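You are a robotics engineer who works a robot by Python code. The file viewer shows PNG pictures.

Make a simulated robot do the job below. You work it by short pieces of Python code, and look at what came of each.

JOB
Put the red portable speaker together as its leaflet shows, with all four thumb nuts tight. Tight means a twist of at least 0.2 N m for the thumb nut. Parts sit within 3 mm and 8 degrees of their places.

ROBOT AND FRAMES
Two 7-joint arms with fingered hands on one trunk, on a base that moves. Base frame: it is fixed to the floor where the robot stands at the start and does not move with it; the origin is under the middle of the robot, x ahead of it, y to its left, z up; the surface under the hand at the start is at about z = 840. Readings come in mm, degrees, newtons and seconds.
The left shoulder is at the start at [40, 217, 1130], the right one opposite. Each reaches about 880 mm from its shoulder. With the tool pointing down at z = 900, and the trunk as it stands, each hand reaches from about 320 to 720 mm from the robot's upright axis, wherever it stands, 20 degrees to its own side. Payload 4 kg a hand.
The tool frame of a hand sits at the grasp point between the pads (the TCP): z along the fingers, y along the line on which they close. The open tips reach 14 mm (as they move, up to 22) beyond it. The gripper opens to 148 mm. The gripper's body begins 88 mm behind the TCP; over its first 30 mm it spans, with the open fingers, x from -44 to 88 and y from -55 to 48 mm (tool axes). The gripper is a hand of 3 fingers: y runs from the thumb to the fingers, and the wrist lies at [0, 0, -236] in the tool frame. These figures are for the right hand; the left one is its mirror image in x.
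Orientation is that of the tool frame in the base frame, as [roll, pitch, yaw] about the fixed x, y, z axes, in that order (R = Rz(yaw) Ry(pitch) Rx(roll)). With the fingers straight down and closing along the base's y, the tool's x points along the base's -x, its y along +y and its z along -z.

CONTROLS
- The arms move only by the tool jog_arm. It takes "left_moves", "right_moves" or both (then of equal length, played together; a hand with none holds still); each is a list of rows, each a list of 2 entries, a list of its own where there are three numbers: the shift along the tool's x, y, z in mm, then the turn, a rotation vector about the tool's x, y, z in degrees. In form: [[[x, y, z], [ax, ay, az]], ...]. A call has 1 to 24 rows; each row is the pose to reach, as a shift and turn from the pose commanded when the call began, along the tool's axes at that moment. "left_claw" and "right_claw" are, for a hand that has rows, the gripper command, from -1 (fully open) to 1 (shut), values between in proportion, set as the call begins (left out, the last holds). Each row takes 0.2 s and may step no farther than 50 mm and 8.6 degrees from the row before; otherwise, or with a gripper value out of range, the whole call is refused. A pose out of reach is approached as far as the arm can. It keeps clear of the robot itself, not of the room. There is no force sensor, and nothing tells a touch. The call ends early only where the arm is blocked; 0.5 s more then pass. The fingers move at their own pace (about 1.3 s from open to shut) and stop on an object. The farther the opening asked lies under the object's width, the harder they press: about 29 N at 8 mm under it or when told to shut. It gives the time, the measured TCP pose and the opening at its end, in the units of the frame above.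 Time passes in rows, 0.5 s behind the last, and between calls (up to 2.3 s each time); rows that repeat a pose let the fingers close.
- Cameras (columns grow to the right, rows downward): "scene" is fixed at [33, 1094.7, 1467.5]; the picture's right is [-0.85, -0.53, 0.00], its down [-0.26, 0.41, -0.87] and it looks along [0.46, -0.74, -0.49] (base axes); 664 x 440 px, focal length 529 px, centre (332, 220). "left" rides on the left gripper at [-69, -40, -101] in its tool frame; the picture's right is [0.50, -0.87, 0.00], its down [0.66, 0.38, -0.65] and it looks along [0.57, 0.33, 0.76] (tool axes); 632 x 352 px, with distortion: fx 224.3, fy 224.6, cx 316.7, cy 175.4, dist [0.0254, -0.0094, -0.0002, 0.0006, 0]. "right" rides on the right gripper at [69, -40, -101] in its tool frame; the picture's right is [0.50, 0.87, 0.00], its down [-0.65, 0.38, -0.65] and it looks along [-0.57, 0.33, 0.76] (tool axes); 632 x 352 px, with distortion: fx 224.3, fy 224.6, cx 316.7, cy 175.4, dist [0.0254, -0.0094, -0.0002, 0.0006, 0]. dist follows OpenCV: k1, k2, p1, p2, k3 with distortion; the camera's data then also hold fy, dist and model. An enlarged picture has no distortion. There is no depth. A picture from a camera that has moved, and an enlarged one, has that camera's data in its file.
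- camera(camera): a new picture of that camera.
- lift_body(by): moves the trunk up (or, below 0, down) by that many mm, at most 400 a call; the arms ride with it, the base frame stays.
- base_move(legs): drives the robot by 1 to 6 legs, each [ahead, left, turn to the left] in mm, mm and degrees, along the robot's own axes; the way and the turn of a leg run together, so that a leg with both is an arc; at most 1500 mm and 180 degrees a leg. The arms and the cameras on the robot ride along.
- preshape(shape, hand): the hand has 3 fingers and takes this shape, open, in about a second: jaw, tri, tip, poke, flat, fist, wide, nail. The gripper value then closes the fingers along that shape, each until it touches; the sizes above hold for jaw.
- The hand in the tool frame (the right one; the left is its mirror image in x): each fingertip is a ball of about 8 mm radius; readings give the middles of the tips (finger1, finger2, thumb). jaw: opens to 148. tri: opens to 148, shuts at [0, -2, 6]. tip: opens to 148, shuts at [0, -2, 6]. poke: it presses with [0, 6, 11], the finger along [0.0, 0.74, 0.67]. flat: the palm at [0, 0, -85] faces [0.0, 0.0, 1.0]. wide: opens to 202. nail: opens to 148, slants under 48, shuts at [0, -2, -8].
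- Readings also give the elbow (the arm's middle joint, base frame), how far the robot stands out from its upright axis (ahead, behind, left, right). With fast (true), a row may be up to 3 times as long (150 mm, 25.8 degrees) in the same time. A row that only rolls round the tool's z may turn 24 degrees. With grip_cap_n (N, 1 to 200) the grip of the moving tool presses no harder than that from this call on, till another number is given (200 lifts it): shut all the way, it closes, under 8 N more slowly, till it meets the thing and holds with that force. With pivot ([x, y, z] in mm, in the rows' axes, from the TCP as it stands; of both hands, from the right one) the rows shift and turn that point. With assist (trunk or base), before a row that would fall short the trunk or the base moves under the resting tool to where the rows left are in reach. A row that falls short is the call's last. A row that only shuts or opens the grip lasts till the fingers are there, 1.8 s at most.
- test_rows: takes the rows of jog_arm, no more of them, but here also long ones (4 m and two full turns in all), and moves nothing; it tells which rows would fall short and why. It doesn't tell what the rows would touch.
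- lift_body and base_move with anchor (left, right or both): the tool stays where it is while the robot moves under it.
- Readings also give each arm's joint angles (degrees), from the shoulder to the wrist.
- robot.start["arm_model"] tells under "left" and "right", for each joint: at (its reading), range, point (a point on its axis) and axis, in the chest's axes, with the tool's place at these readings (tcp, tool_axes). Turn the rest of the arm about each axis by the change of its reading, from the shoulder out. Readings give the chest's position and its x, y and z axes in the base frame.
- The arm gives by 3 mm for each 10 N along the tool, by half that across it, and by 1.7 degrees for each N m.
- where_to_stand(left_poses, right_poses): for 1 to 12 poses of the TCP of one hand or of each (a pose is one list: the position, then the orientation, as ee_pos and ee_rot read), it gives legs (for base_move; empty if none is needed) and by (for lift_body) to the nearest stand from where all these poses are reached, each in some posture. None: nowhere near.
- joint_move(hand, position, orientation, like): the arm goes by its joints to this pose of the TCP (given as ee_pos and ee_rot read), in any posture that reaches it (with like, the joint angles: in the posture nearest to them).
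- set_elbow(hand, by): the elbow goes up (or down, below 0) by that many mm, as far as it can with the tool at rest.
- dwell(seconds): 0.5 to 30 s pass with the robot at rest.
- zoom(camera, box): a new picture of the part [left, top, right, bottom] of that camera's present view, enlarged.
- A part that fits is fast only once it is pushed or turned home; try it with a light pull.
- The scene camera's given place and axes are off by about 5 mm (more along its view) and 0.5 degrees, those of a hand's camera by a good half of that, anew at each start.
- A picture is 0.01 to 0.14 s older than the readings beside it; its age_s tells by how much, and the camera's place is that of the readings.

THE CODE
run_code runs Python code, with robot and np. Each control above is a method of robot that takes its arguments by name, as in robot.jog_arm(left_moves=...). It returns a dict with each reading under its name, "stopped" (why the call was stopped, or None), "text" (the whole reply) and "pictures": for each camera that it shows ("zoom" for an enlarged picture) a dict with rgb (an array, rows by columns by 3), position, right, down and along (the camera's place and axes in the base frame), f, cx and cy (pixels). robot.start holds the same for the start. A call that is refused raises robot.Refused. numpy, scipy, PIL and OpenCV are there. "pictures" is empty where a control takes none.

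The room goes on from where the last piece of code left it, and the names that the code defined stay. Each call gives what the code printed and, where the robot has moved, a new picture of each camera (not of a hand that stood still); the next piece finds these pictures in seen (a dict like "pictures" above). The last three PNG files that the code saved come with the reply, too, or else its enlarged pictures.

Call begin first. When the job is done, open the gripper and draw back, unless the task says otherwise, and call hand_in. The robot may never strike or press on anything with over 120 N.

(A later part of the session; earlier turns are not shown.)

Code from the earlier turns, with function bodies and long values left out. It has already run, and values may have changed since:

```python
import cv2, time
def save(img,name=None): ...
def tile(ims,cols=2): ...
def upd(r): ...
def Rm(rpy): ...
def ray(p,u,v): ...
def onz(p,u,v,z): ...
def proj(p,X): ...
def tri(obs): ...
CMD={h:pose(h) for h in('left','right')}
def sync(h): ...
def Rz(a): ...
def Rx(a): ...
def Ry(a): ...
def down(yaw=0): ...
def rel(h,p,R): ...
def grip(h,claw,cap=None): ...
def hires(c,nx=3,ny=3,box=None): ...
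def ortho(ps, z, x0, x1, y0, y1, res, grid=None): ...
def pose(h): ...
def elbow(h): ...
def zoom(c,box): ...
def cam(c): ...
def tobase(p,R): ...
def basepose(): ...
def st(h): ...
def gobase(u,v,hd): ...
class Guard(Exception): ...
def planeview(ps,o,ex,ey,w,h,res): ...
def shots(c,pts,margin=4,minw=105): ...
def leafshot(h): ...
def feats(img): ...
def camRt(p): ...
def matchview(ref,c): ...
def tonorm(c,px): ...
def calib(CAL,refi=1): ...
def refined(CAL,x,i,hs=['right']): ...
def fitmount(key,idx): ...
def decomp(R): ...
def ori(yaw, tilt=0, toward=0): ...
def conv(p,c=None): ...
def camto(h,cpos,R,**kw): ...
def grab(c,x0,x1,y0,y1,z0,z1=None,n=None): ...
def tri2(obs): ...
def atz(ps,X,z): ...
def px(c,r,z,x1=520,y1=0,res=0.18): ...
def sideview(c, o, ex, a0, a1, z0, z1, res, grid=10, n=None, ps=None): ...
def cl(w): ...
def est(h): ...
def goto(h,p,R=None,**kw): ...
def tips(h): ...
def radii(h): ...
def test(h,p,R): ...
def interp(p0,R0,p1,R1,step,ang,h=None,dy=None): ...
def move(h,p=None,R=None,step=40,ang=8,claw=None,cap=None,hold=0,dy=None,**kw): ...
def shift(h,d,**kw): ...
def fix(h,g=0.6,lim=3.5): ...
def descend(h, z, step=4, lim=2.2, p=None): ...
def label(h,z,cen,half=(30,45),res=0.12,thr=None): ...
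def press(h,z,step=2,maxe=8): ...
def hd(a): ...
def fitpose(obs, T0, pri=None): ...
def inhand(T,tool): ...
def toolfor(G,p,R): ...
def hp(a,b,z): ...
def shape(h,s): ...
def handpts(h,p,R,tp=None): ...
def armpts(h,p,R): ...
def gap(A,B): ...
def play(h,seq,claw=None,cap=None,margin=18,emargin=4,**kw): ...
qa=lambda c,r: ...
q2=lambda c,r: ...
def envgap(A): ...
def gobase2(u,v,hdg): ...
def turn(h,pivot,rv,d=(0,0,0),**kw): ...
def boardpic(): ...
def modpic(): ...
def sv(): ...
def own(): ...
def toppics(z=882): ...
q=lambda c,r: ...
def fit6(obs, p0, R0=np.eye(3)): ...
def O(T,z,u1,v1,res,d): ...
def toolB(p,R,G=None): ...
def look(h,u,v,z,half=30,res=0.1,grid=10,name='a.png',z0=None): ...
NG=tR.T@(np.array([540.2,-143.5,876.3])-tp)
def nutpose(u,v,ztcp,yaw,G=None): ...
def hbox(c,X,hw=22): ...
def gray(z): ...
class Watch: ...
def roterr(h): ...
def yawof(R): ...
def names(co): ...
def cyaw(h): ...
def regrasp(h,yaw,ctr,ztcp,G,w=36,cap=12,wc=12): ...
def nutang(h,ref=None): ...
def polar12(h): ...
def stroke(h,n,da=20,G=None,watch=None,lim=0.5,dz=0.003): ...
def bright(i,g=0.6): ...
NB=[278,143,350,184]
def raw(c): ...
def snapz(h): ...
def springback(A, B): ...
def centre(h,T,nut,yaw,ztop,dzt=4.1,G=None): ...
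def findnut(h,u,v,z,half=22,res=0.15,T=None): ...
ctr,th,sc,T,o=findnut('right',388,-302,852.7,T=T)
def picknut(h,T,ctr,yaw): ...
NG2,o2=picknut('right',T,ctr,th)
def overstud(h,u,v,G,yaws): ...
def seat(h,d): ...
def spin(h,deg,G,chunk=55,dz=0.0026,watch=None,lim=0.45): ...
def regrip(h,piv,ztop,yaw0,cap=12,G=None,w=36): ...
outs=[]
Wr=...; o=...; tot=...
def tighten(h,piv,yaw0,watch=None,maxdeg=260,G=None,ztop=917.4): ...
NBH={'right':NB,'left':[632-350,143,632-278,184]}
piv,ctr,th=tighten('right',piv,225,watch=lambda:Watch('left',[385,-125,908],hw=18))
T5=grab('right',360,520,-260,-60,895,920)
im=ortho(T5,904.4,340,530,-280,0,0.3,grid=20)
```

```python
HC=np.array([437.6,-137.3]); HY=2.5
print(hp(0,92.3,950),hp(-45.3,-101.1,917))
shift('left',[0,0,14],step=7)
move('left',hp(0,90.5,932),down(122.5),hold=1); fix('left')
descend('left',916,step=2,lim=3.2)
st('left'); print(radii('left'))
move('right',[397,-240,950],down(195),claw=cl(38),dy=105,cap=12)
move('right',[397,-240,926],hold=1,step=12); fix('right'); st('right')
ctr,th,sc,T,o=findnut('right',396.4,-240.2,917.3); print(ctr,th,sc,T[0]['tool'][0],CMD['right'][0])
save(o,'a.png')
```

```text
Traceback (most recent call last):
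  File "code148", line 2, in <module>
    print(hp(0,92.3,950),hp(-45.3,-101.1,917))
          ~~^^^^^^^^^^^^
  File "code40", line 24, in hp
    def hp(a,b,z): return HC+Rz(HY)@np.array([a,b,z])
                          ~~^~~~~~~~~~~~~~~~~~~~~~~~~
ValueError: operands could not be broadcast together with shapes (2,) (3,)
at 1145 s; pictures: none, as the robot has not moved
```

```python
HC=np.array([437.6,-137.3,0]); HY=2.5
print(hp(0,92.3,950),hp(-45.3,-101.1,917))
shift('left',[0,0,14],step=7)
move('left',hp(0,90.5,932),down(122.5),hold=1); fix('left')
descend('left',916,step=2,lim=3.2)
st('left'); print(radii('left'))
move('right',[397,-240,950],down(195),claw=cl(38),dy=105,cap=12)
move('right',[397,-240,926],hold=1,step=12); fix('right'); st('right')
ctr,th,sc,T,o=findnut('right',396.4,-240.2,917.3); print(ctr,th,sc,T[0]['tool'][0],CMD['right'][0])
save(o,'a.png')
```

```text
[433.57 -45.09 950.  ] [ 396.75 -240.28  917.  ]
contact [(929.9, -1.0), (927.9, -0.8), (925.9, -1.1), (923.9, -0.4), (921.9, -0.1), (920.0, 1.8), (918.0, 3.7)] [1.14 0.47 3.66] [ 0.04 -0.12 -0.12]
left pos [435.88 -46.42 921.1 ] yaw 122.2 err [1.86 0.99 3.12] [ 0.01 -0.06 -0.13] open 24.6 j [89.5, -21.4, -89.9, 68.7, -126.1, 109.7, 87.2] elb [ 405.  235. 1159.]
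[19.5 20.4 20.1]
right pos [ 396.47 -238.68  927.3 ] yaw -164.9 err [-0.02  1.27  1.15] [-0.03  0.04  0.06] open 37.7 j [71.0, 79.6, -67.7, 120.6, -130.2, 116.7, -104.1] elb [ 166. -390. 1142.]
[ 394.4 -248.2] 6.0 0.81 [ 396.16 -239.87  926.3 ] [ 396.49 -239.95  926.15]
at 1159 s; pictures: scene, right, left, a.png
```

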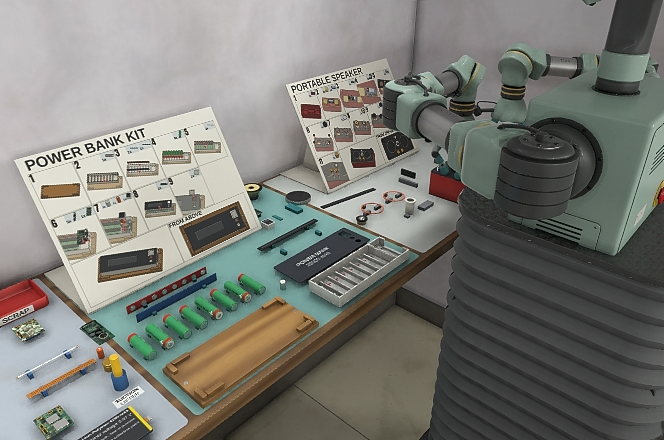

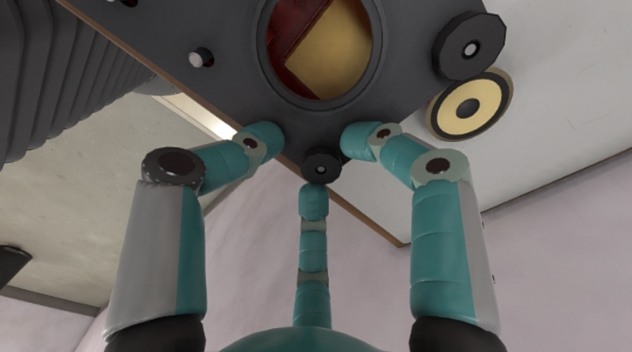

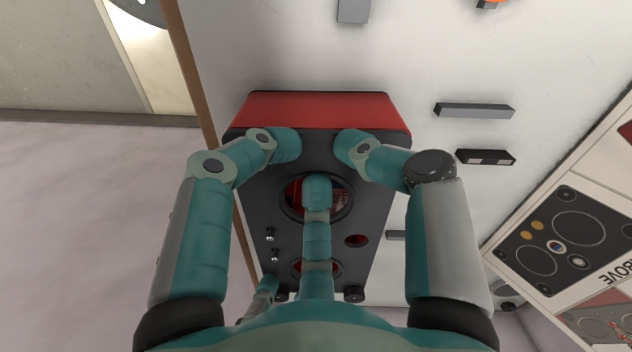

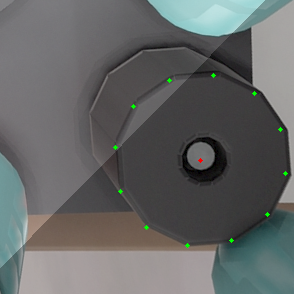

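```python
shift('left',[0,0,30],step=8)
shift('right',[0,0,25],step=8)
move('right',[430,-225,975],down(90),claw=-1,hold=1,dy=-105); fix('right')
st('right'); st('left')
T5=grab('right',360,520,-270,-60,895,920)
im=ortho(T5,904.4,340,530,-290,0,0.3,grid=20)
save(bright(im),'a.png'); print(T5[0]['position'])
print(findnut('right',396,-246,917.3)[:3],findnut('right',487,-242,917.2)[:3])
robot.dwell(seconds=3)
print(findnut('right',396,-246,917.3)[:3],findnut('right',487,-242,917.2)[:3])
```

```text
right pos [ 430.1  -224.42  975.3 ] yaw 89.9 err [ 0.23 -0.05  0.4 ] [ 0.05  0.06 -0.04] open 146.4 j [70.0, 71.3, -54.7, 115.3, -140.8, 137.1, -9.9] elb [ 208. -373. 1131.]
left pos [436.08 -46.99 947.3 ] yaw 122.2 err [ 2.06  0.41 -0.68] [ 0.1  -0.   -0.13] open 24.0 j [92.6, -21.3, -88.4, 69.0, -124.4, 111.5, 86.4] elb [ 405.  233. 1178.]
[ 468.76 -296.97 1075.18]
(array([ 395.5, -249.2]), np.float64(3.0), 0.92) (array([ 487.1 , -246.85]), np.float64(7.5), 0.96)
(array([ 395.65, -249.2 ]), np.float64(4.5), 0.92) (array([ 487.25, -246.85]), np.float64(7.5), 0.96)
at 1171 s; pictures: scene, right, left, a.png
```

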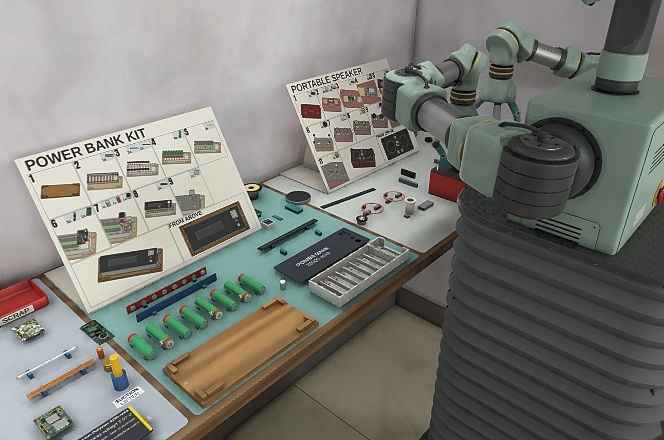

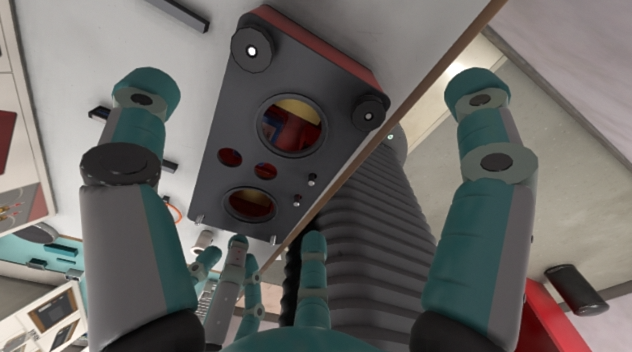

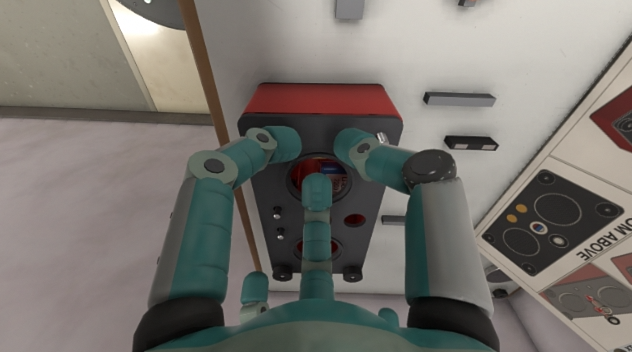

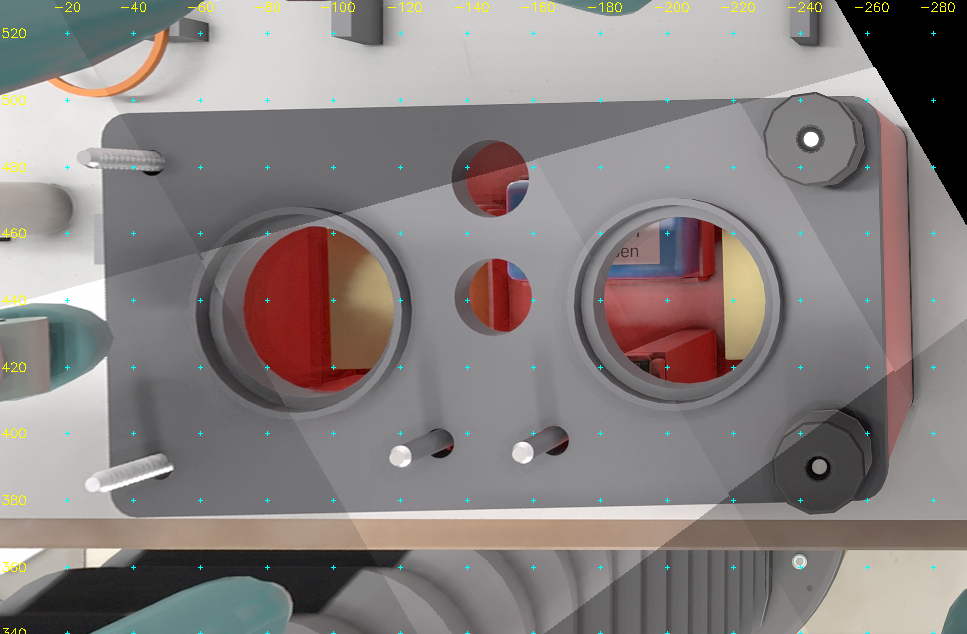

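```python
HC=np.array([438.8,-147.0,0]); HY=1.5
move('left',hp(1,87,940),down(121.5),hold=1); fix('left')
T,im=look('left',436,-70,905.5,half=65,res=0.25,grid=20,name=None); print(T[0]['tool'][0],tips('left'))
descend('left',916,step=2,lim=3.2)
st('left'); print(radii('left'))
T,im2=look('left',436,-70,905.5,half=65,res=0.25,grid=20,name=None); print(T[0]['tool'][0],tips('left'))
save(bright(np.hstack([im,im2])),'a.png')
print(findnut('right',396,-249,917.3)[:3],findnut('right',487,-247,917.2)[:3])
```

```text
[438.47 -58.33 939.39] [[420.13 -48.41 933.64]
 [439.75 -77.3  933.36]
 [456.38 -46.85 933.7 ]]
contact [(937.7, 0.7), (935.7, 1.6), (933.7, 1.2), (931.8, 1.8), (929.8, 0.9), (927.8, 0.4), (925.8, 1.4), (923.9, 0.1), (921.9, 0.0), (919.9, 1.5), (918.0, 3.7)] [1.05 0.38 3.75] [-0.09 -0.22  0.27]
left pos [439.62 -57.84 921.5 ] yaw 122.2 err [1.53 1.16 3.53] [-0.13 -0.17  0.29] open 24.9 j [89.9, -23.1, -89.2, 65.3, -126.4, 110.1, 85.3] elb [ 397.  222. 1157.]
[20.3 19.5 20.7]
[439.48 -57.99 921.56] [[421.75 -48.21 916.29]
 [440.58 -77.36 915.27]
 [457.22 -46.91 915.64]]
(array([ 395.35, -250.55]), np.float64(4.5), 0.92) (array([ 486.8 , -247.95]), np.float64(7.5), 0.96)
at 1178 s; pictures: scene, left, a.png
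```

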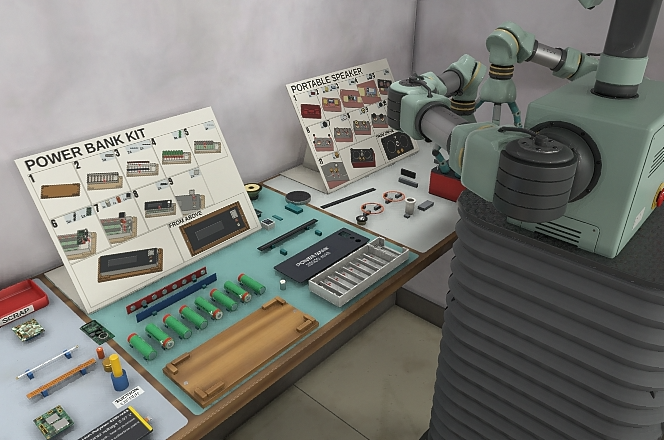

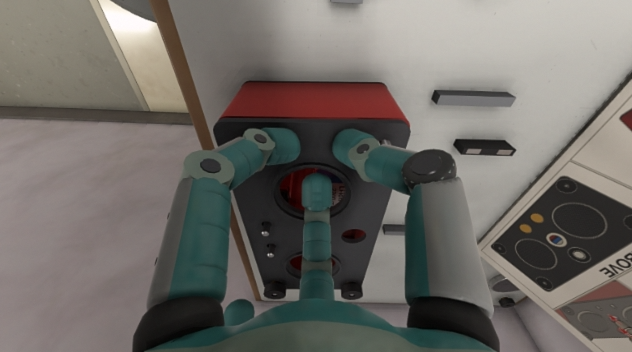

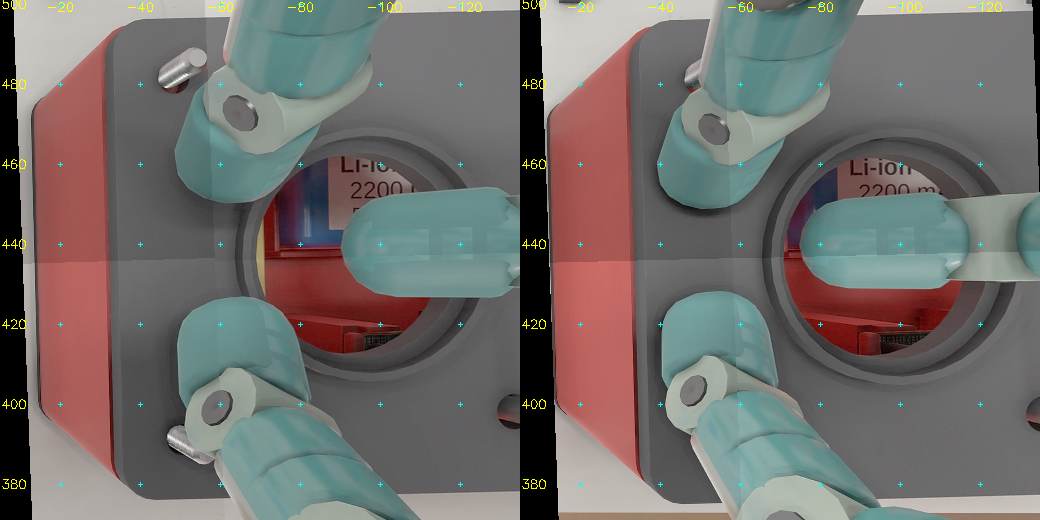

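```python
robot.dwell(seconds=4)
print(findnut('right',396,-249,917.3)[:3],findnut('right',487,-247,917.2)[:3])
move('right',[395.4,-250,950],down(184.5),claw=cl(40),dy=94.5,cap=12)
move('right',[395.4,-250,927],hold=1,step=12); fix('right'); st('right')
ctr,th,sc,T,o=findnut('right',395.4,-250,917.3); print(ctr,th,sc,T[0]['tool'][0],CMD['right'][0])
save(o,'a.png')
```

```text
(array([ 398.65, -256.1 ]), np.float64(4.5), 0.92) (array([ 490.55, -253.35]), np.float64(9.0), 0.97)
right pos [ 397.11 -250.35  928.2 ] yaw -175.4 err [1.38 0.33 0.72] [-0.02 -0.15  0.06] open 40.9 j [71.2, 81.0, -67.0, 119.9, -129.9, 116.8, -95.7] elb [ 156. -394. 1140.]
[ 401.05 -258.  ] 9.0 0.53 [ 395.88 -251.17  927.75] [ 395.73 -250.68  927.48]
at 1188 s; pictures: scene, right, a.png
```

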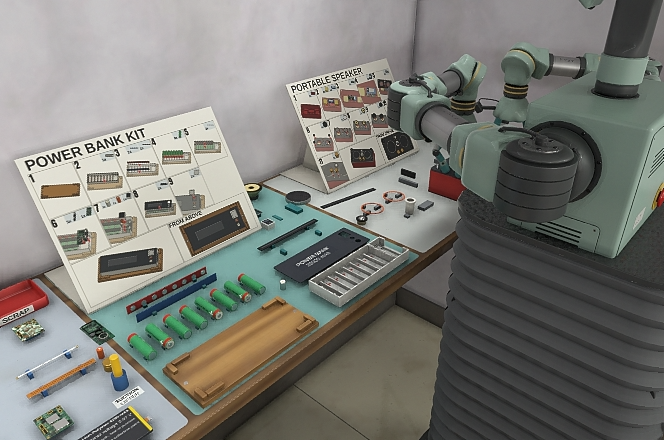

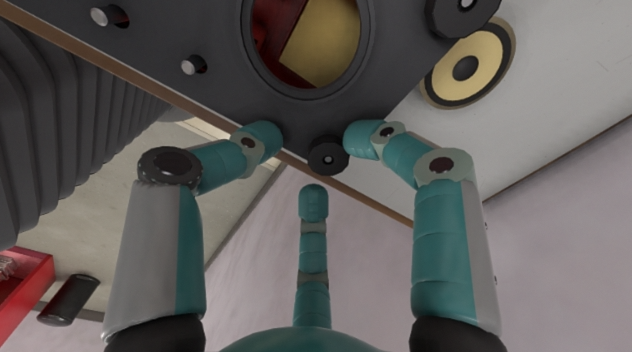

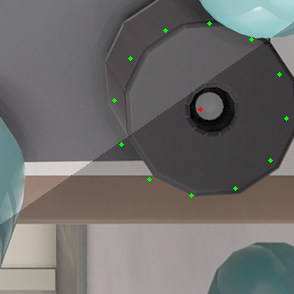

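```python
shift('left',[0,0,25],step=25)
shift('right',[0,0,25],step=12)
move('right',[435,-235,975],down(90),claw=-1,hold=1,dy=-94.5); fix('right')
T5=grab('right',360,540,-300,-60,895,920)
im=ortho(T5,904.4,340,540,-310,-10,0.3,grid=20)
save(bright(im),'a.png'); print(T5[0]['position'])
print(findnut('right',402,-261,917.3)[:3],findnut('right',493,-258,917.2)[:3])
robot.dwell(seconds=3)
print(findnut('right',402,-261,917.3)[:3],findnut('right',493,-258,917.2)[:3])
```

```text
[ 474.27 -307.37 1075.99]
(array([ 399.25, -256.25]), np.float64(1.5), 0.9) (array([ 491.3, -257.6]), np.float64(6.0), 0.96)
(array([ 400.  , -256.25]), np.float64(1.5), 0.92) (array([ 491.6 , -257.45]), np.float64(6.0), 0.96)
at 1199 s; pictures: scene, right, left, a.png
```

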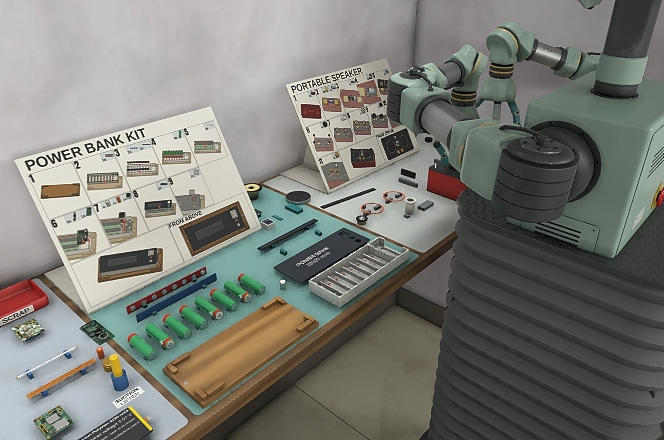

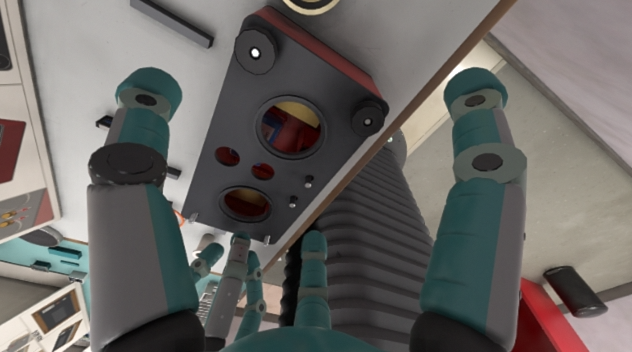

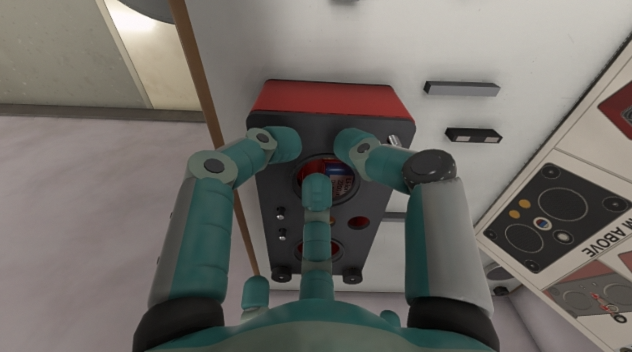

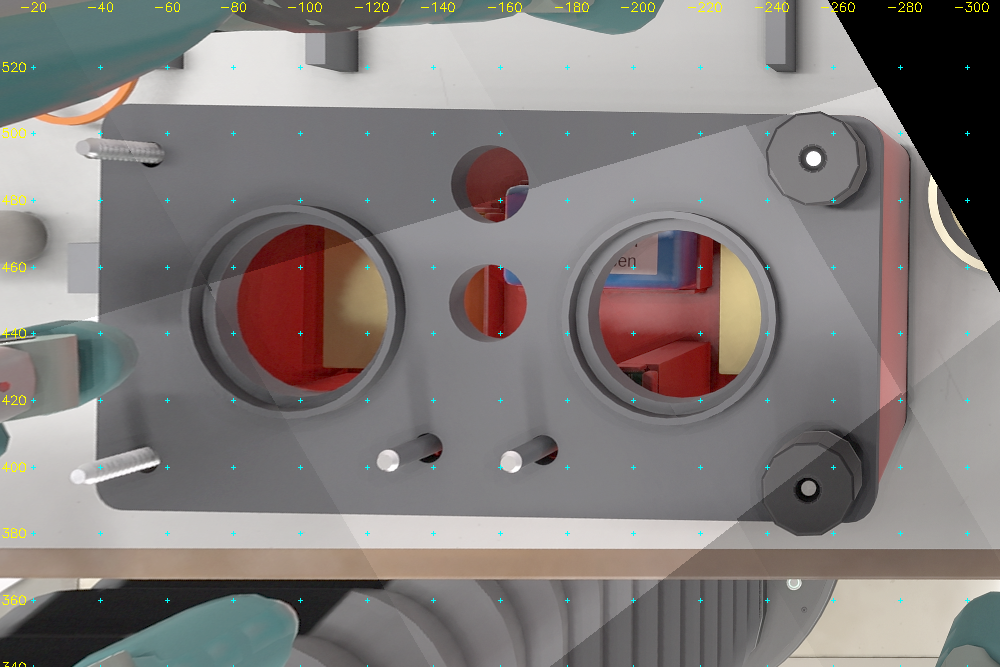

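```python
W1=Watch('right',[445,-240,905],hw=45); W2=Watch('left',[447,-45,900],hw=30)
for i in range(3):
    robot.dwell(seconds=3.3); print(W1.d(),W2.d(),findnut('right',400,-256,917.3)[:3],findnut('right',492,-257,917.2)[:3])
z=zoom('right',[225,25,297,66]); z2=zoom('right',[335,100,407,141])
save(bright(np.vstack([z['rgb'],z2['rgb']])),'a.png')
```

```text
(array([0., 0.]), 1.0) (array([0., 0.]), 1.0) (array([ 400.1 , -256.35]), np.float64(1.5), 0.92) (array([ 491.5, -257.5]), np.float64(6.0), 0.96)
(array([0., 0.]), 1.0) (array([0., 0.]), 1.0) (array([ 400.1 , -256.35]), np.float64(1.5), 0.92) (array([ 491.5, -257.5]), np.float64(6.0), 0.96)
(array([0., 0.]), 1.0) (array([0., 0.]), 1.0) (array([ 400.1 , -256.35]), np.float64(1.5), 0.92) (array([ 491.5, -257.5]), np.float64(6.0), 0.96)
at 1209 s; pictures: scene, a.png
```

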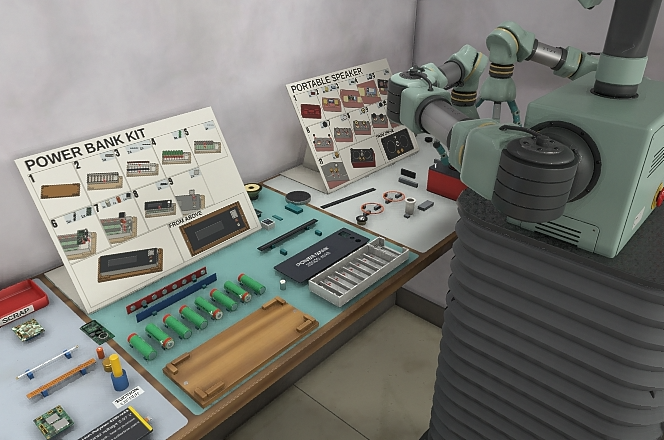

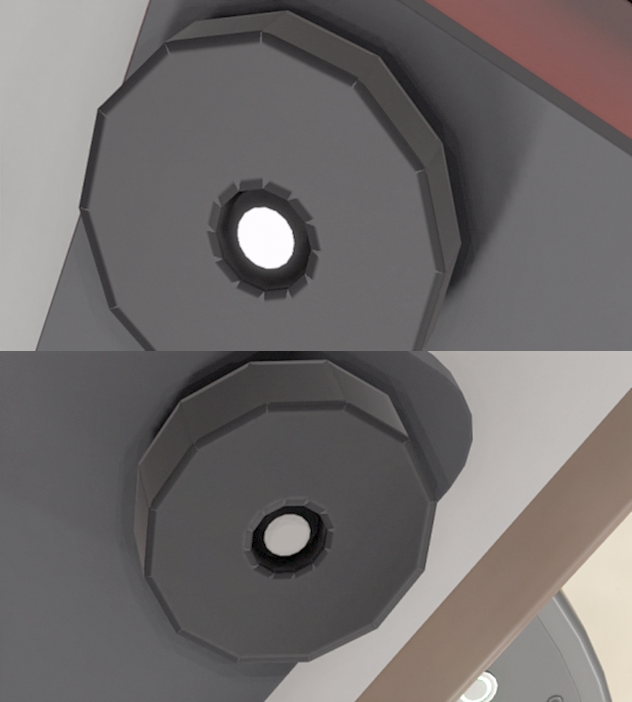

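```python
HC=np.array([447.3,-155.8,0]); HY=-0.8
move('left',hp(1,108,955),down(120+HY),claw=cl(72),cap=12)
move('left',hp(1,108,938),hold=1); fix('left'); st('left')
T,im=look('left',448,-70,905.5,half=70,res=0.2,grid=20,name=None); print(T[0]['position'],T[0]['tool'][0],tips('left'))
save(bright(im),'a.png')
```

```text
left pos [450.8  -44.09 938.8 ] yaw 119.7 err [0.33 2.21 0.44] [-0.06  0.06  0.23] open 71.3 j [92.3, -21.2, -88.9, 66.0, -124.3, 110.7, 81.3] elb [ 403.  238. 1171.]
[ 451.93   40.38 1044.  ] [450.92 -45.28 938.59] [[413.04 -21.89 933.37]
 [450.31 -87.44 931.9 ]
 [489.73 -22.13 933.72]]
at 1210 s; pictures: scene, left, a.png
```

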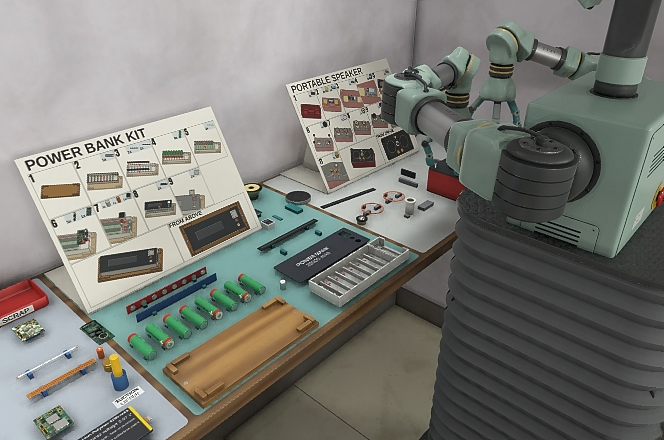

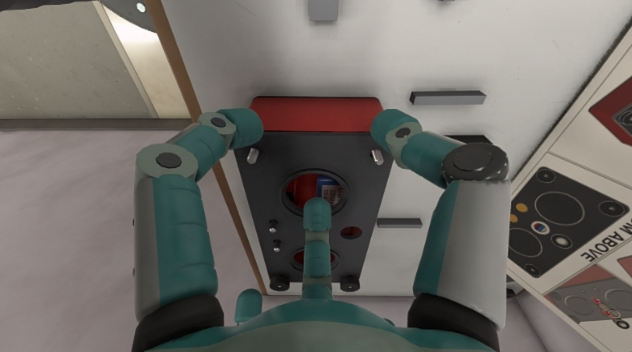

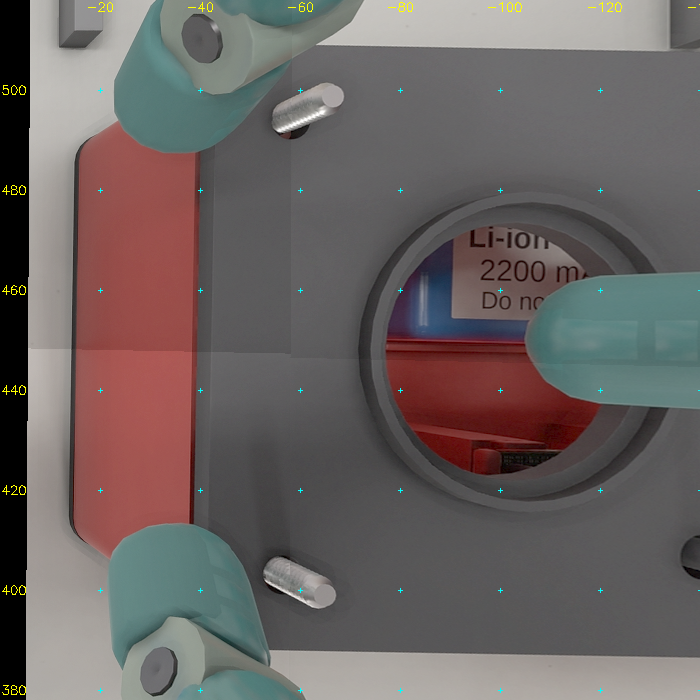

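```python
shift('left',[-2.9,-3.5,-14],step=8)
descend('left',908,step=4,lim=2.5)
st('left')
grip('left',cl(30),cap=7); move('left',hold=2); grip('left',cl(28),cap=14); move('left',hold=2)
st('left'); print(radii('left'),tips('left'))
print(findnut('right',400,-256,917.3)[:3],findnut('right',492,-257,917.2)[:3])
robot.dwell(seconds=4)
print(findnut('right',400,-256,917.3)[:3],findnut('right',492,-257,917.2)[:3])
```

```text
descended [(921.1, -0.4), (917.8, -1.7), (914.5, 0.3), (911.3, -0.6), (908.0, -0.1)]
left pos [447.77 -49.9  907.9 ] yaw 119.7 err [ 0.19 -0.11 -0.1 ] [-0.15  0.01  0.23] open 71.3 j [88.9, -22.0, -90.7, 65.4, -125.7, 108.1, 82.8] elb [ 403.  230. 1152.]
left pos [447.06 -49.32 906.5 ] yaw 119.6 err [-0.52  0.48 -1.5 ] [ 0.13 -0.07  0.13] open 41.2 j [88.8, -22.0, -90.8, 65.5, -125.7, 108.1, 82.7] elb [ 401.  232. 1152.]
[25.6 33.5 25.5] [[425.18 -36.1  900.38]
 [447.36 -82.84 900.47]
 [468.94 -36.2  901.64]]
(array([ 400.25, -256.8 ]), np.float64(1.5), 0.93) (array([ 491.8, -258.1]), np.float64(6.0), 0.96)
(array([ 400.25, -256.95]), np.float64(1.5), 0.93) (array([ 491.8 , -258.25]), np.float64(7.5), 0.96)
at 1222 s; pictures: scene, left, 3038_zoom.png, 3040_zoom.png, 3041_zoom.png
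```

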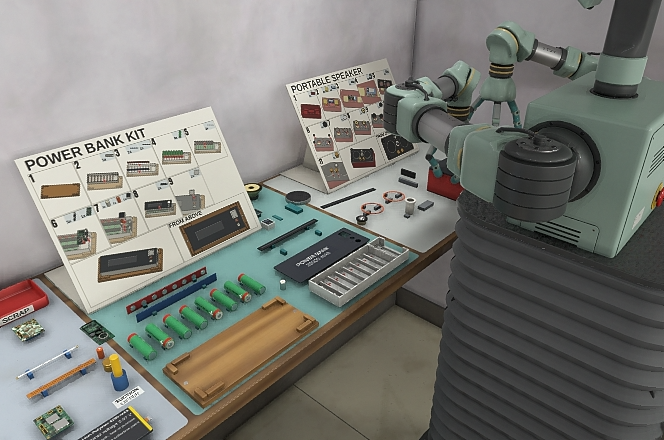

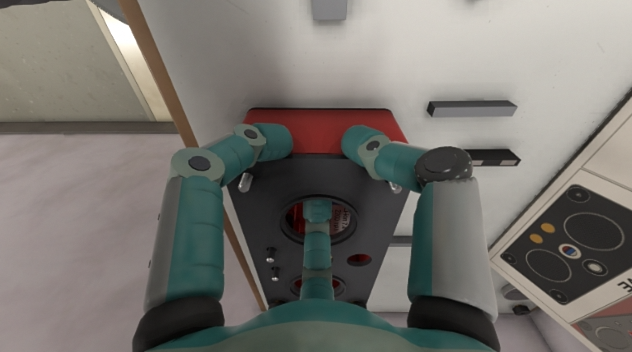

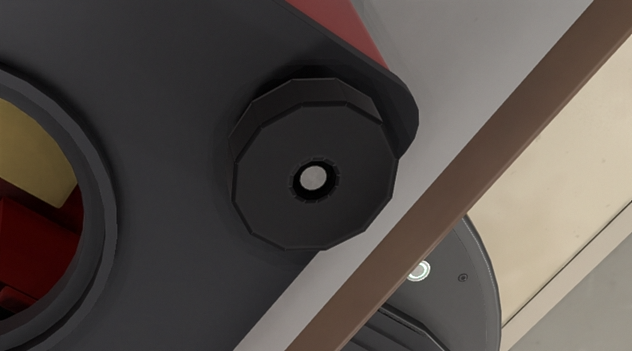

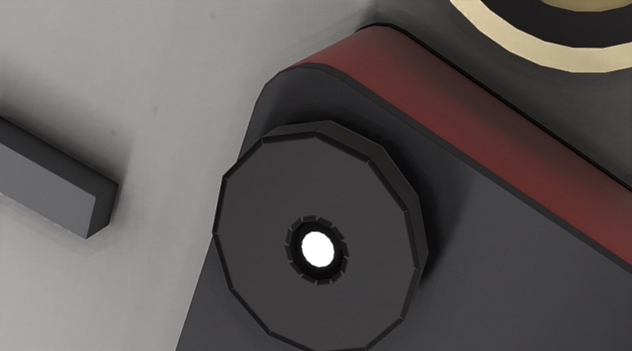

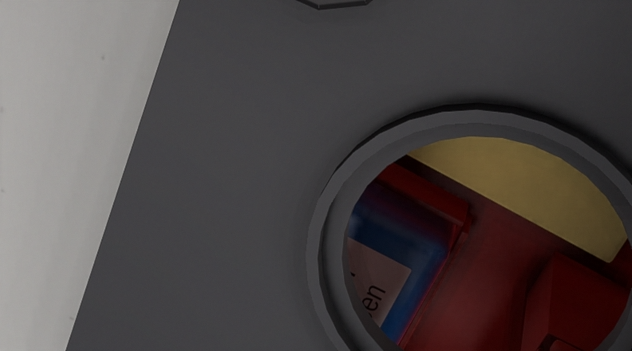

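```python
shift('left',[-4,22,0],step=4,hold=1)
shift('left',[-14,4,0],step=3,hold=2)
st('left'); print(radii('left'))
move('right',[420,-215,975],hold=1)
T5=grab('right',360,520,-270,-60,895,920)
im=ortho(T5,904.4,340,530,-290,0,0.3,grid=20)
save(bright(im),'a.png'); print(T5[0]['position'])
print(findnut('right',384,-232,917.3,half=28)[:3],findnut('right',475,-232,917.2,half=28)[:3])
```

```text
left pos [430.07 -24.39 908.6 ] yaw 120.2 err [ 0.49 -0.59  0.6 ] [0.16 0.07 0.73] open 40.7 j [88.7, -17.2, -90.4, 76.7, -126.6, 109.0, 89.2] elb [ 415.  258. 1147.]
[16.3 33.5 23. ]
[ 458.03 -287.52 1074.5 ]
(array([ 392.95, -235.2 ]), np.float64(6.0), 0.95) (array([ 484.4, -231.3]), np.float64(9.0), 0.94)
at 1226 s; pictures: scene, right, left, a.png
```

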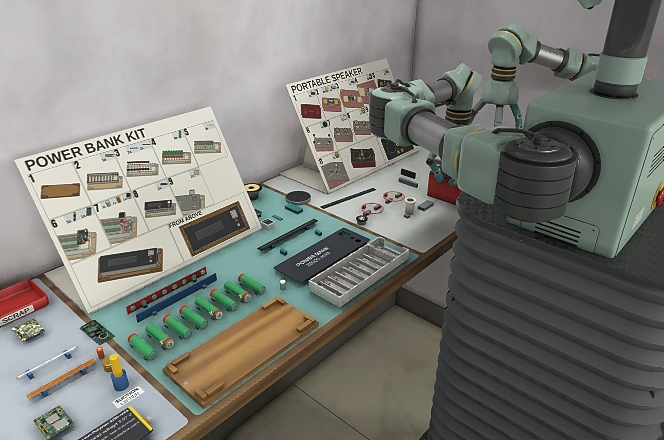

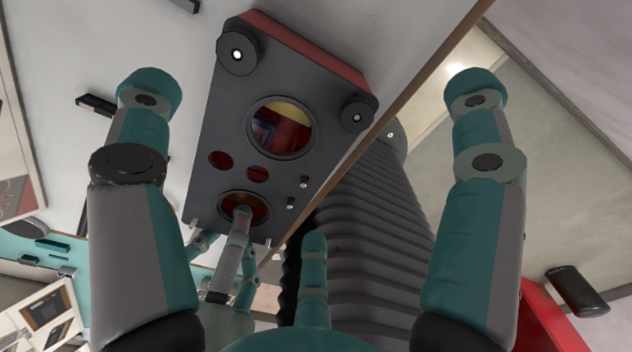

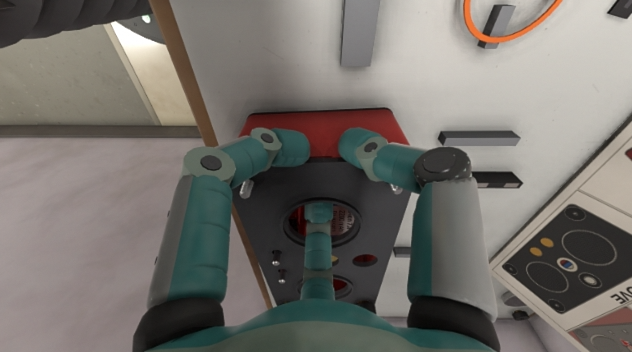

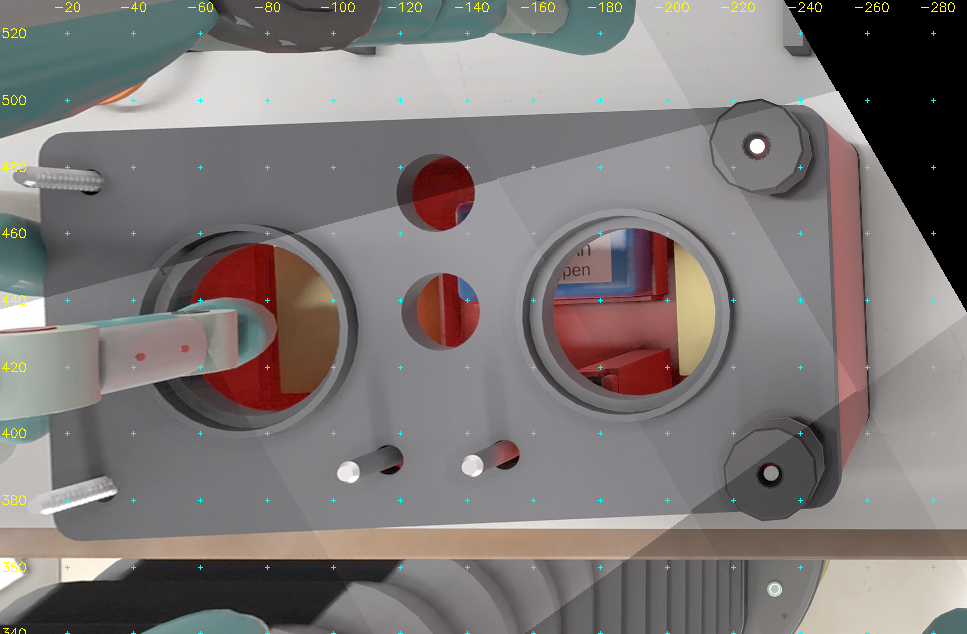

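```python
HC=np.array([434.3,-132.2,0]); HY=2.4
grip('left',cl(70),cap=12)
move('left',hp(1,106,908),down(120+HY),hold=1)
grip('left',cl(30),cap=7); grip('left',cl(28),cap=12); move('left',hold=1)
st('left'); print(radii('left'))
c1=findnut('right',393,-235,917.3)[:3]; print(c1,findnut('right',484,-231,917.2)[:3])
move('right',[c1[0][0],c1[0][1],950],down(186),claw=cl(40),dy=96,cap=12)
move('right',[c1[0][0],c1[0][1],927],hold=1,step=12); fix('right'); st('right')
ctr,th,sc,T,o=findnut('right',c1[0][0],c1[0][1],917.3); print(ctr,th,sc,T[0]['tool'][0],CMD['right'][0])
save(o,'a.png')
```

```text
left pos [431.02 -26.35 906.3 ] yaw 122.1 err [ 0.16 -0.1  -1.7 ] [ 0.08  0.05 -0.3 ] open 43.1 j [88.5, -17.5, -90.3, 75.8, -126.8, 109.1, 90.6] elb [ 414.  255. 1146.]
[24.5 32.3 25.8]
(array([ 393.1 , -234.75]), np.float64(4.5), 0.95) (array([ 484.55, -231.5 ]), np.float64(9.0), 0.94)
right pos [ 393.54 -235.34  927.2 ] yaw -173.6 err [ 1.04 -0.49  0.43] [-0.07 -0.04  0.15] open 40.1 j [71.6, 79.9, -67.5, 122.3, -129.9, 117.0, -94.1] elb [ 163. -392. 1139.]
[ 392.15 -236.15] 4.5 0.88 [ 392.11 -234.91  926.61] [ 392.51 -234.84  926.77]
at 1236 s; pictures: scene, right, a.png
```

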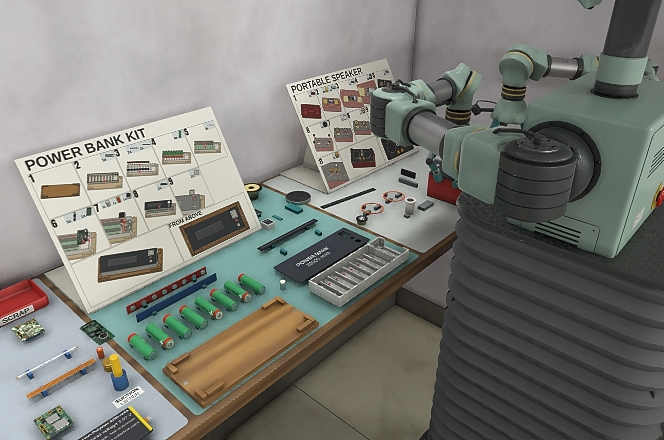

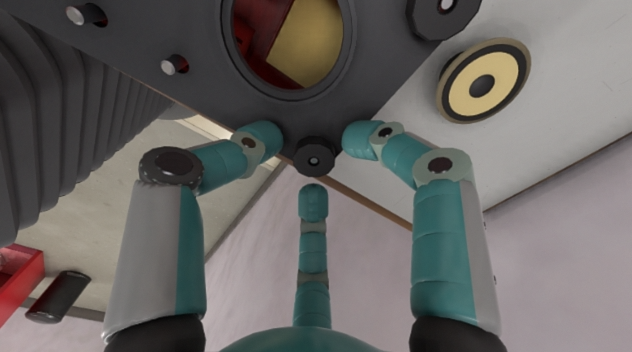

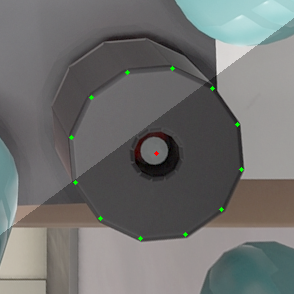

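```python
centre('right',T,ctr,184.5,917.3,dzt=7)
grip('right',cl(32),cap=12)
log=[]
for i in range(8):
    shift('right',[0,0,-1])
    log.append((float(round(CMD['right'][0][2],1)),float(round(pose('right')[0][2],1)),float(round(est('right')[0][2],1)),tips('right')[:,2].round(1).tolist()))
    if pose('right')[0][2]-CMD['right'][0][2]>2.0: break
print(log); st('right')
```

```text
[(923.5, 921.9, 921.7, [915.9, 915.9, 915.9]), (922.5, 921.8, 921.6, [915.8, 915.6, 915.8]), (921.5, 921.9, 922.0, [915.9, 915.7, 915.9]), (920.5, 921.5, 921.6, [915.5, 915.3, 915.5]), (919.5, 921.5, 921.3, [915.6, 915.3, 915.4])]
right pos [ 395.12 -235.06  921.5 ] yaw -175.6 err [2.74 0.02 2.04] [ 0.02 -0.2  -0.1 ] open 33.0 j [70.6, 80.0, -67.4, 122.3, -129.8, 115.8, -91.6] elb [ 159. -394. 1137.]
at 1242 s; pictures: scene, right
```

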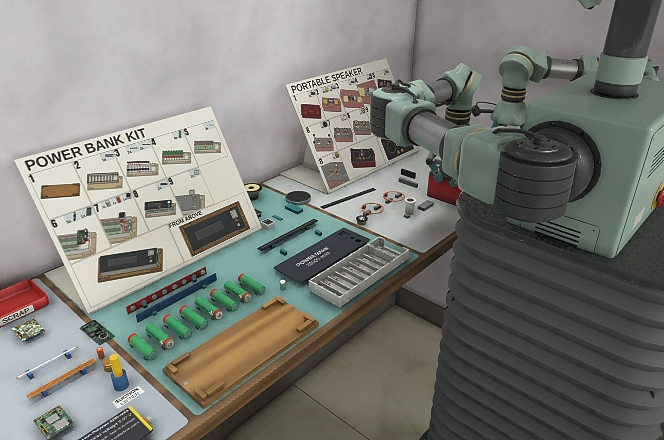

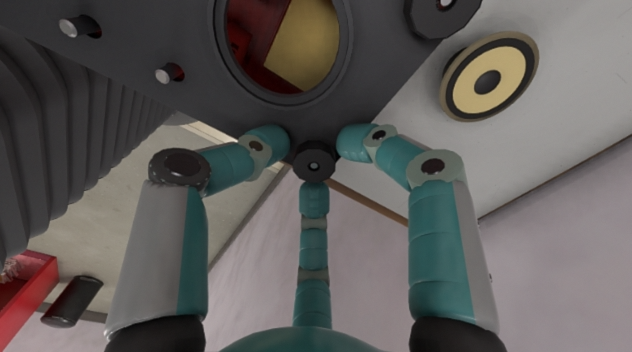

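```python
def tstroke(h,ctr,rd,base,zc,cap=20,ztop=917.3,G=None,da=6,stop=0.6,first=True):
    # base: yaw (unwrapped) with a finger 97 deg past the ring direction
    G=NG if G is None else G
    if first is not None:
        grip(h,cl(36),cap=12)
        p=CMD[h][0].copy(); p[2]+=zc+5-est(h)[0][2]; move(h,p)
        dy=(base-8-cyaw(h)+180)%360-180
        move(h,CMD[h][0].copy(),down(base-8),ang=24,dy=dy,hold=1)
    c,th,sc,T,o=findnut(h,ctr[0],ctr[1],ztop)
    assert sc>0.6 and np.linalg.norm(c-ctr[:2])<6,(c,ctr,sc)
    yaw=base-((base-th)%30)
    centre(h,T,c,yaw,ztop,dzt=zc+3-ztop,G=G)
    shift(h,[0,0,zc+0.8-est(h)[0][2]],hold=1)
    b=roterr(h)[2]
    grip(h,cl(14),cap=7); grip(h,cl(6),cap=cap); move(h,hold=1)
    z0=est(h)[0][2]; r0=radii(h)
    print('grip',c.round(1),th,sc,'yaw',yaw,'z',round(z0,1),r0,'base',round(b,1))
    piv=CMD[h][0]+CMD[h][1]@G; log=[]; pics=[zoom(h,NBH[h])['rgb']]; prev=0; y=yaw; tight=False
    while y-da>=base-74:
        turn(h,piv,np.array([0,0,-float(da)])); y-=da
        re=roterr(h)[2]; e=pose(h)[0]-CMD[h][0]; r=radii(h); dz=est(h)[0][2]-z0
        log.append((round(yaw-y),float(round(re,1)),float(round(np.linalg.norm(e[:2]),1)),float(round(dz,1)),float(round(r.mean(),1))))
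        pics.append(zoom(h,NBH[h])['rgb'])
        if re>=stop+0.25 or (re>stop-0.05 and prev>stop-0.05): tight=True; break
        if np.linalg.norm(e[:2])>4 or dz>2.0 or r.mean()<r0.mean()-2: print('ABORT'); break
        prev=re
    print(log,radii(h))
    A=snapz(h); grip(h,cl(36),cap=12); move(h,hold=2); B=snapz(h)
    sb=springback(A,B); tq=round(-sb[0][5]/1.7,2)
    c2,th2,sc,T,o2=findnut(h,c[0],c[1],ztop)
    print('springback',sb,'torque',tq,'| nut now',c2.round(1),th2,'hand turned',round(yaw-y))
    save(tile([bright(cv2.resize(p_,(316,176))) for p_ in pics[-12:]],4),'a.png')
    return c2,tq,tight
shift('right',[0,0,3])
c2,tq,ti=tstroke('right',ctr,47,234,921.7)
```

```text
grip [ 393.3 -236.6] 4.5 0.91 yaw 214.5 z 922.3 [17.7 17.9 16.6] base -0.2
[(6, -0.0, 3.1, -0.6, 17.5), (12, 0.1, 3.1, -0.6, 17.5), (18, -0.0, 3.0, -0.4, 17.6), (24, -0.0, 3.0, -0.7, 17.6), (30, 0.4, 3.0, -0.9, 17.5), (36, 0.1, 3.0, 0.3, 17.6), (42, 0.1, 3.0, -1.3, 17.6), (48, 0.3, 3.0, -0.6, 17.6), (54, 0.3, 2.9, -0.4, 17.5)] [18.2 17.6 16.6]
springback (array([ 0.56, -0.63,  0.66, -0.08, -0.03, -0.34]), 158, np.float64(0.32)) torque 0.2 | nut now [ 392.5 -235.8] -12.0 hand turned 54
at 1257 s; pictures: scene, right, a.png
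```

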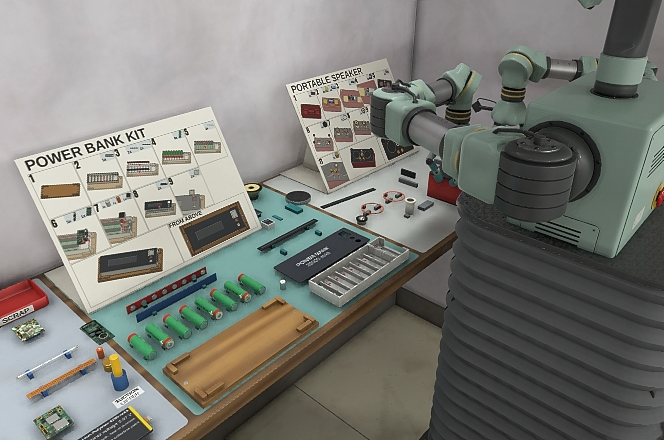

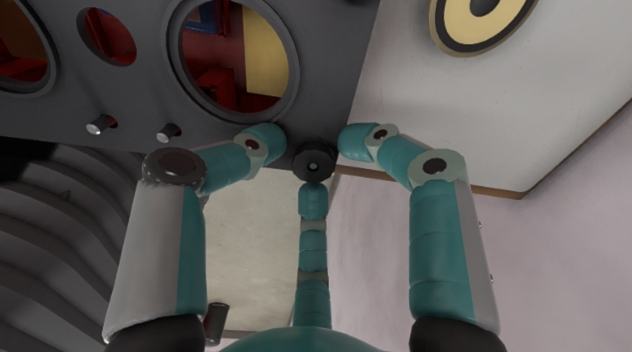

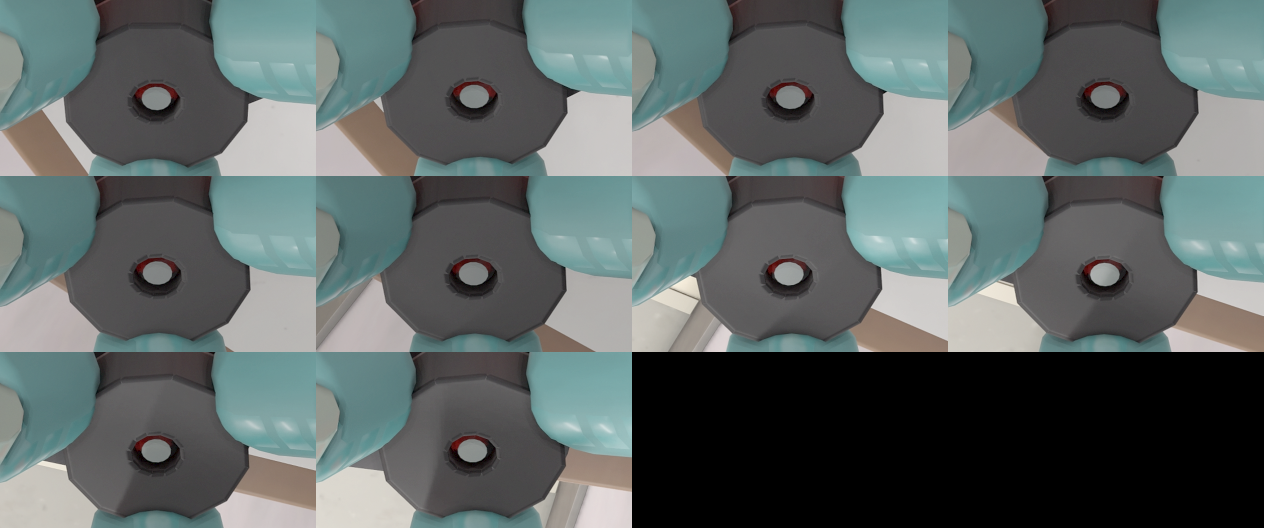

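```python
for k in range(3):
    fix('right')
    c2,tq,ti=tstroke('right',c2,47,234,921.7,stop=0.65)
    if tq>=0.33: break
```

```text
grip [ 393.5 -235.8] -12.0 0.92 yaw 228.0 z 920.6 [18.3 17.8 17.5] base -0.2
ABORT
[(6, -0.1, 0.3, 0.9, 17.7), (12, 0.1, 0.1, 1.8, 17.1), (18, 0.2, 0.1, 1.5, 17.2), (24, 0.2, 0.1, 1.6, 17.2), (30, 0.1, 1.2, 2.3, 19.4)] [19.  19.5 19.7]
springback (array([ 0.92,  0.49, -0.07, -0.09,  0.15, -0.12]), 100, np.float64(0.33)) torque 0.07 | nut now [ 391.6 -236. ] -6.0 hand turned 30
grip [ 391.2 -236.8] -6.0 0.89 yaw 234.0 z 924.7 [18.7 19.8 17.8] base 0.0
[(6, 0.2, 1.1, -0.4, 18.5), (12, 0.2, 1.0, -0.3, 18.4), (18, 0.0, 1.4, -0.3, 18.5), (24, -0.0, 2.1, -0.6, 18.9), (30, 0.2, 1.8, -0.6, 18.3), (36, 0.2, 2.0, -1.9, 18.5), (42, 0.4, 2.4, -1.8, 18.5), (48, 0.3, 2.3, -1.6, 18.2), (54, 0.3, 3.0, -0.7, 17.7), (60, 0.5, 3.0, -1.7, 17.5), (66, 0.3, 2.7, -1.2, 17.4), (72, 0.5, 3.0, -1.9, 17.0)] [13.3 22.4 15.4]
springback (array([ 1.93, -4.31, -3.69, -0.4 ,  0.96, -0.51]), 83, np.float64(1.21)) torque 0.3 | nut now [ 385.8 -233.8] -12.0 hand turned 72
WARN err [2.51 4.93 0.66]
Traceback (most recent call last):
  File "code161", line 3, in <module>
    c2,tq,ti=tstroke('right',c2,47,234,921.7,stop=0.65)
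             ~~~~~~~^^^^^^^^^^^^^^^^^^^^^^^^^^^^^^^^^^^
  File "code160", line 10, in tstroke
    assert sc>0.6 and np.linalg.norm(c-ctr[:2])<6,(c,ctr,sc)
           ^^^^^^^^^^^^^^^^^^^^^^^^^^^^^^^^^^^^^^
AssertionError: (array([ 378.45, -225.7 ]), array([ 385.85, -233.75]), 0.48)
at 1288 s; pictures: scene, right, left, a.png
```

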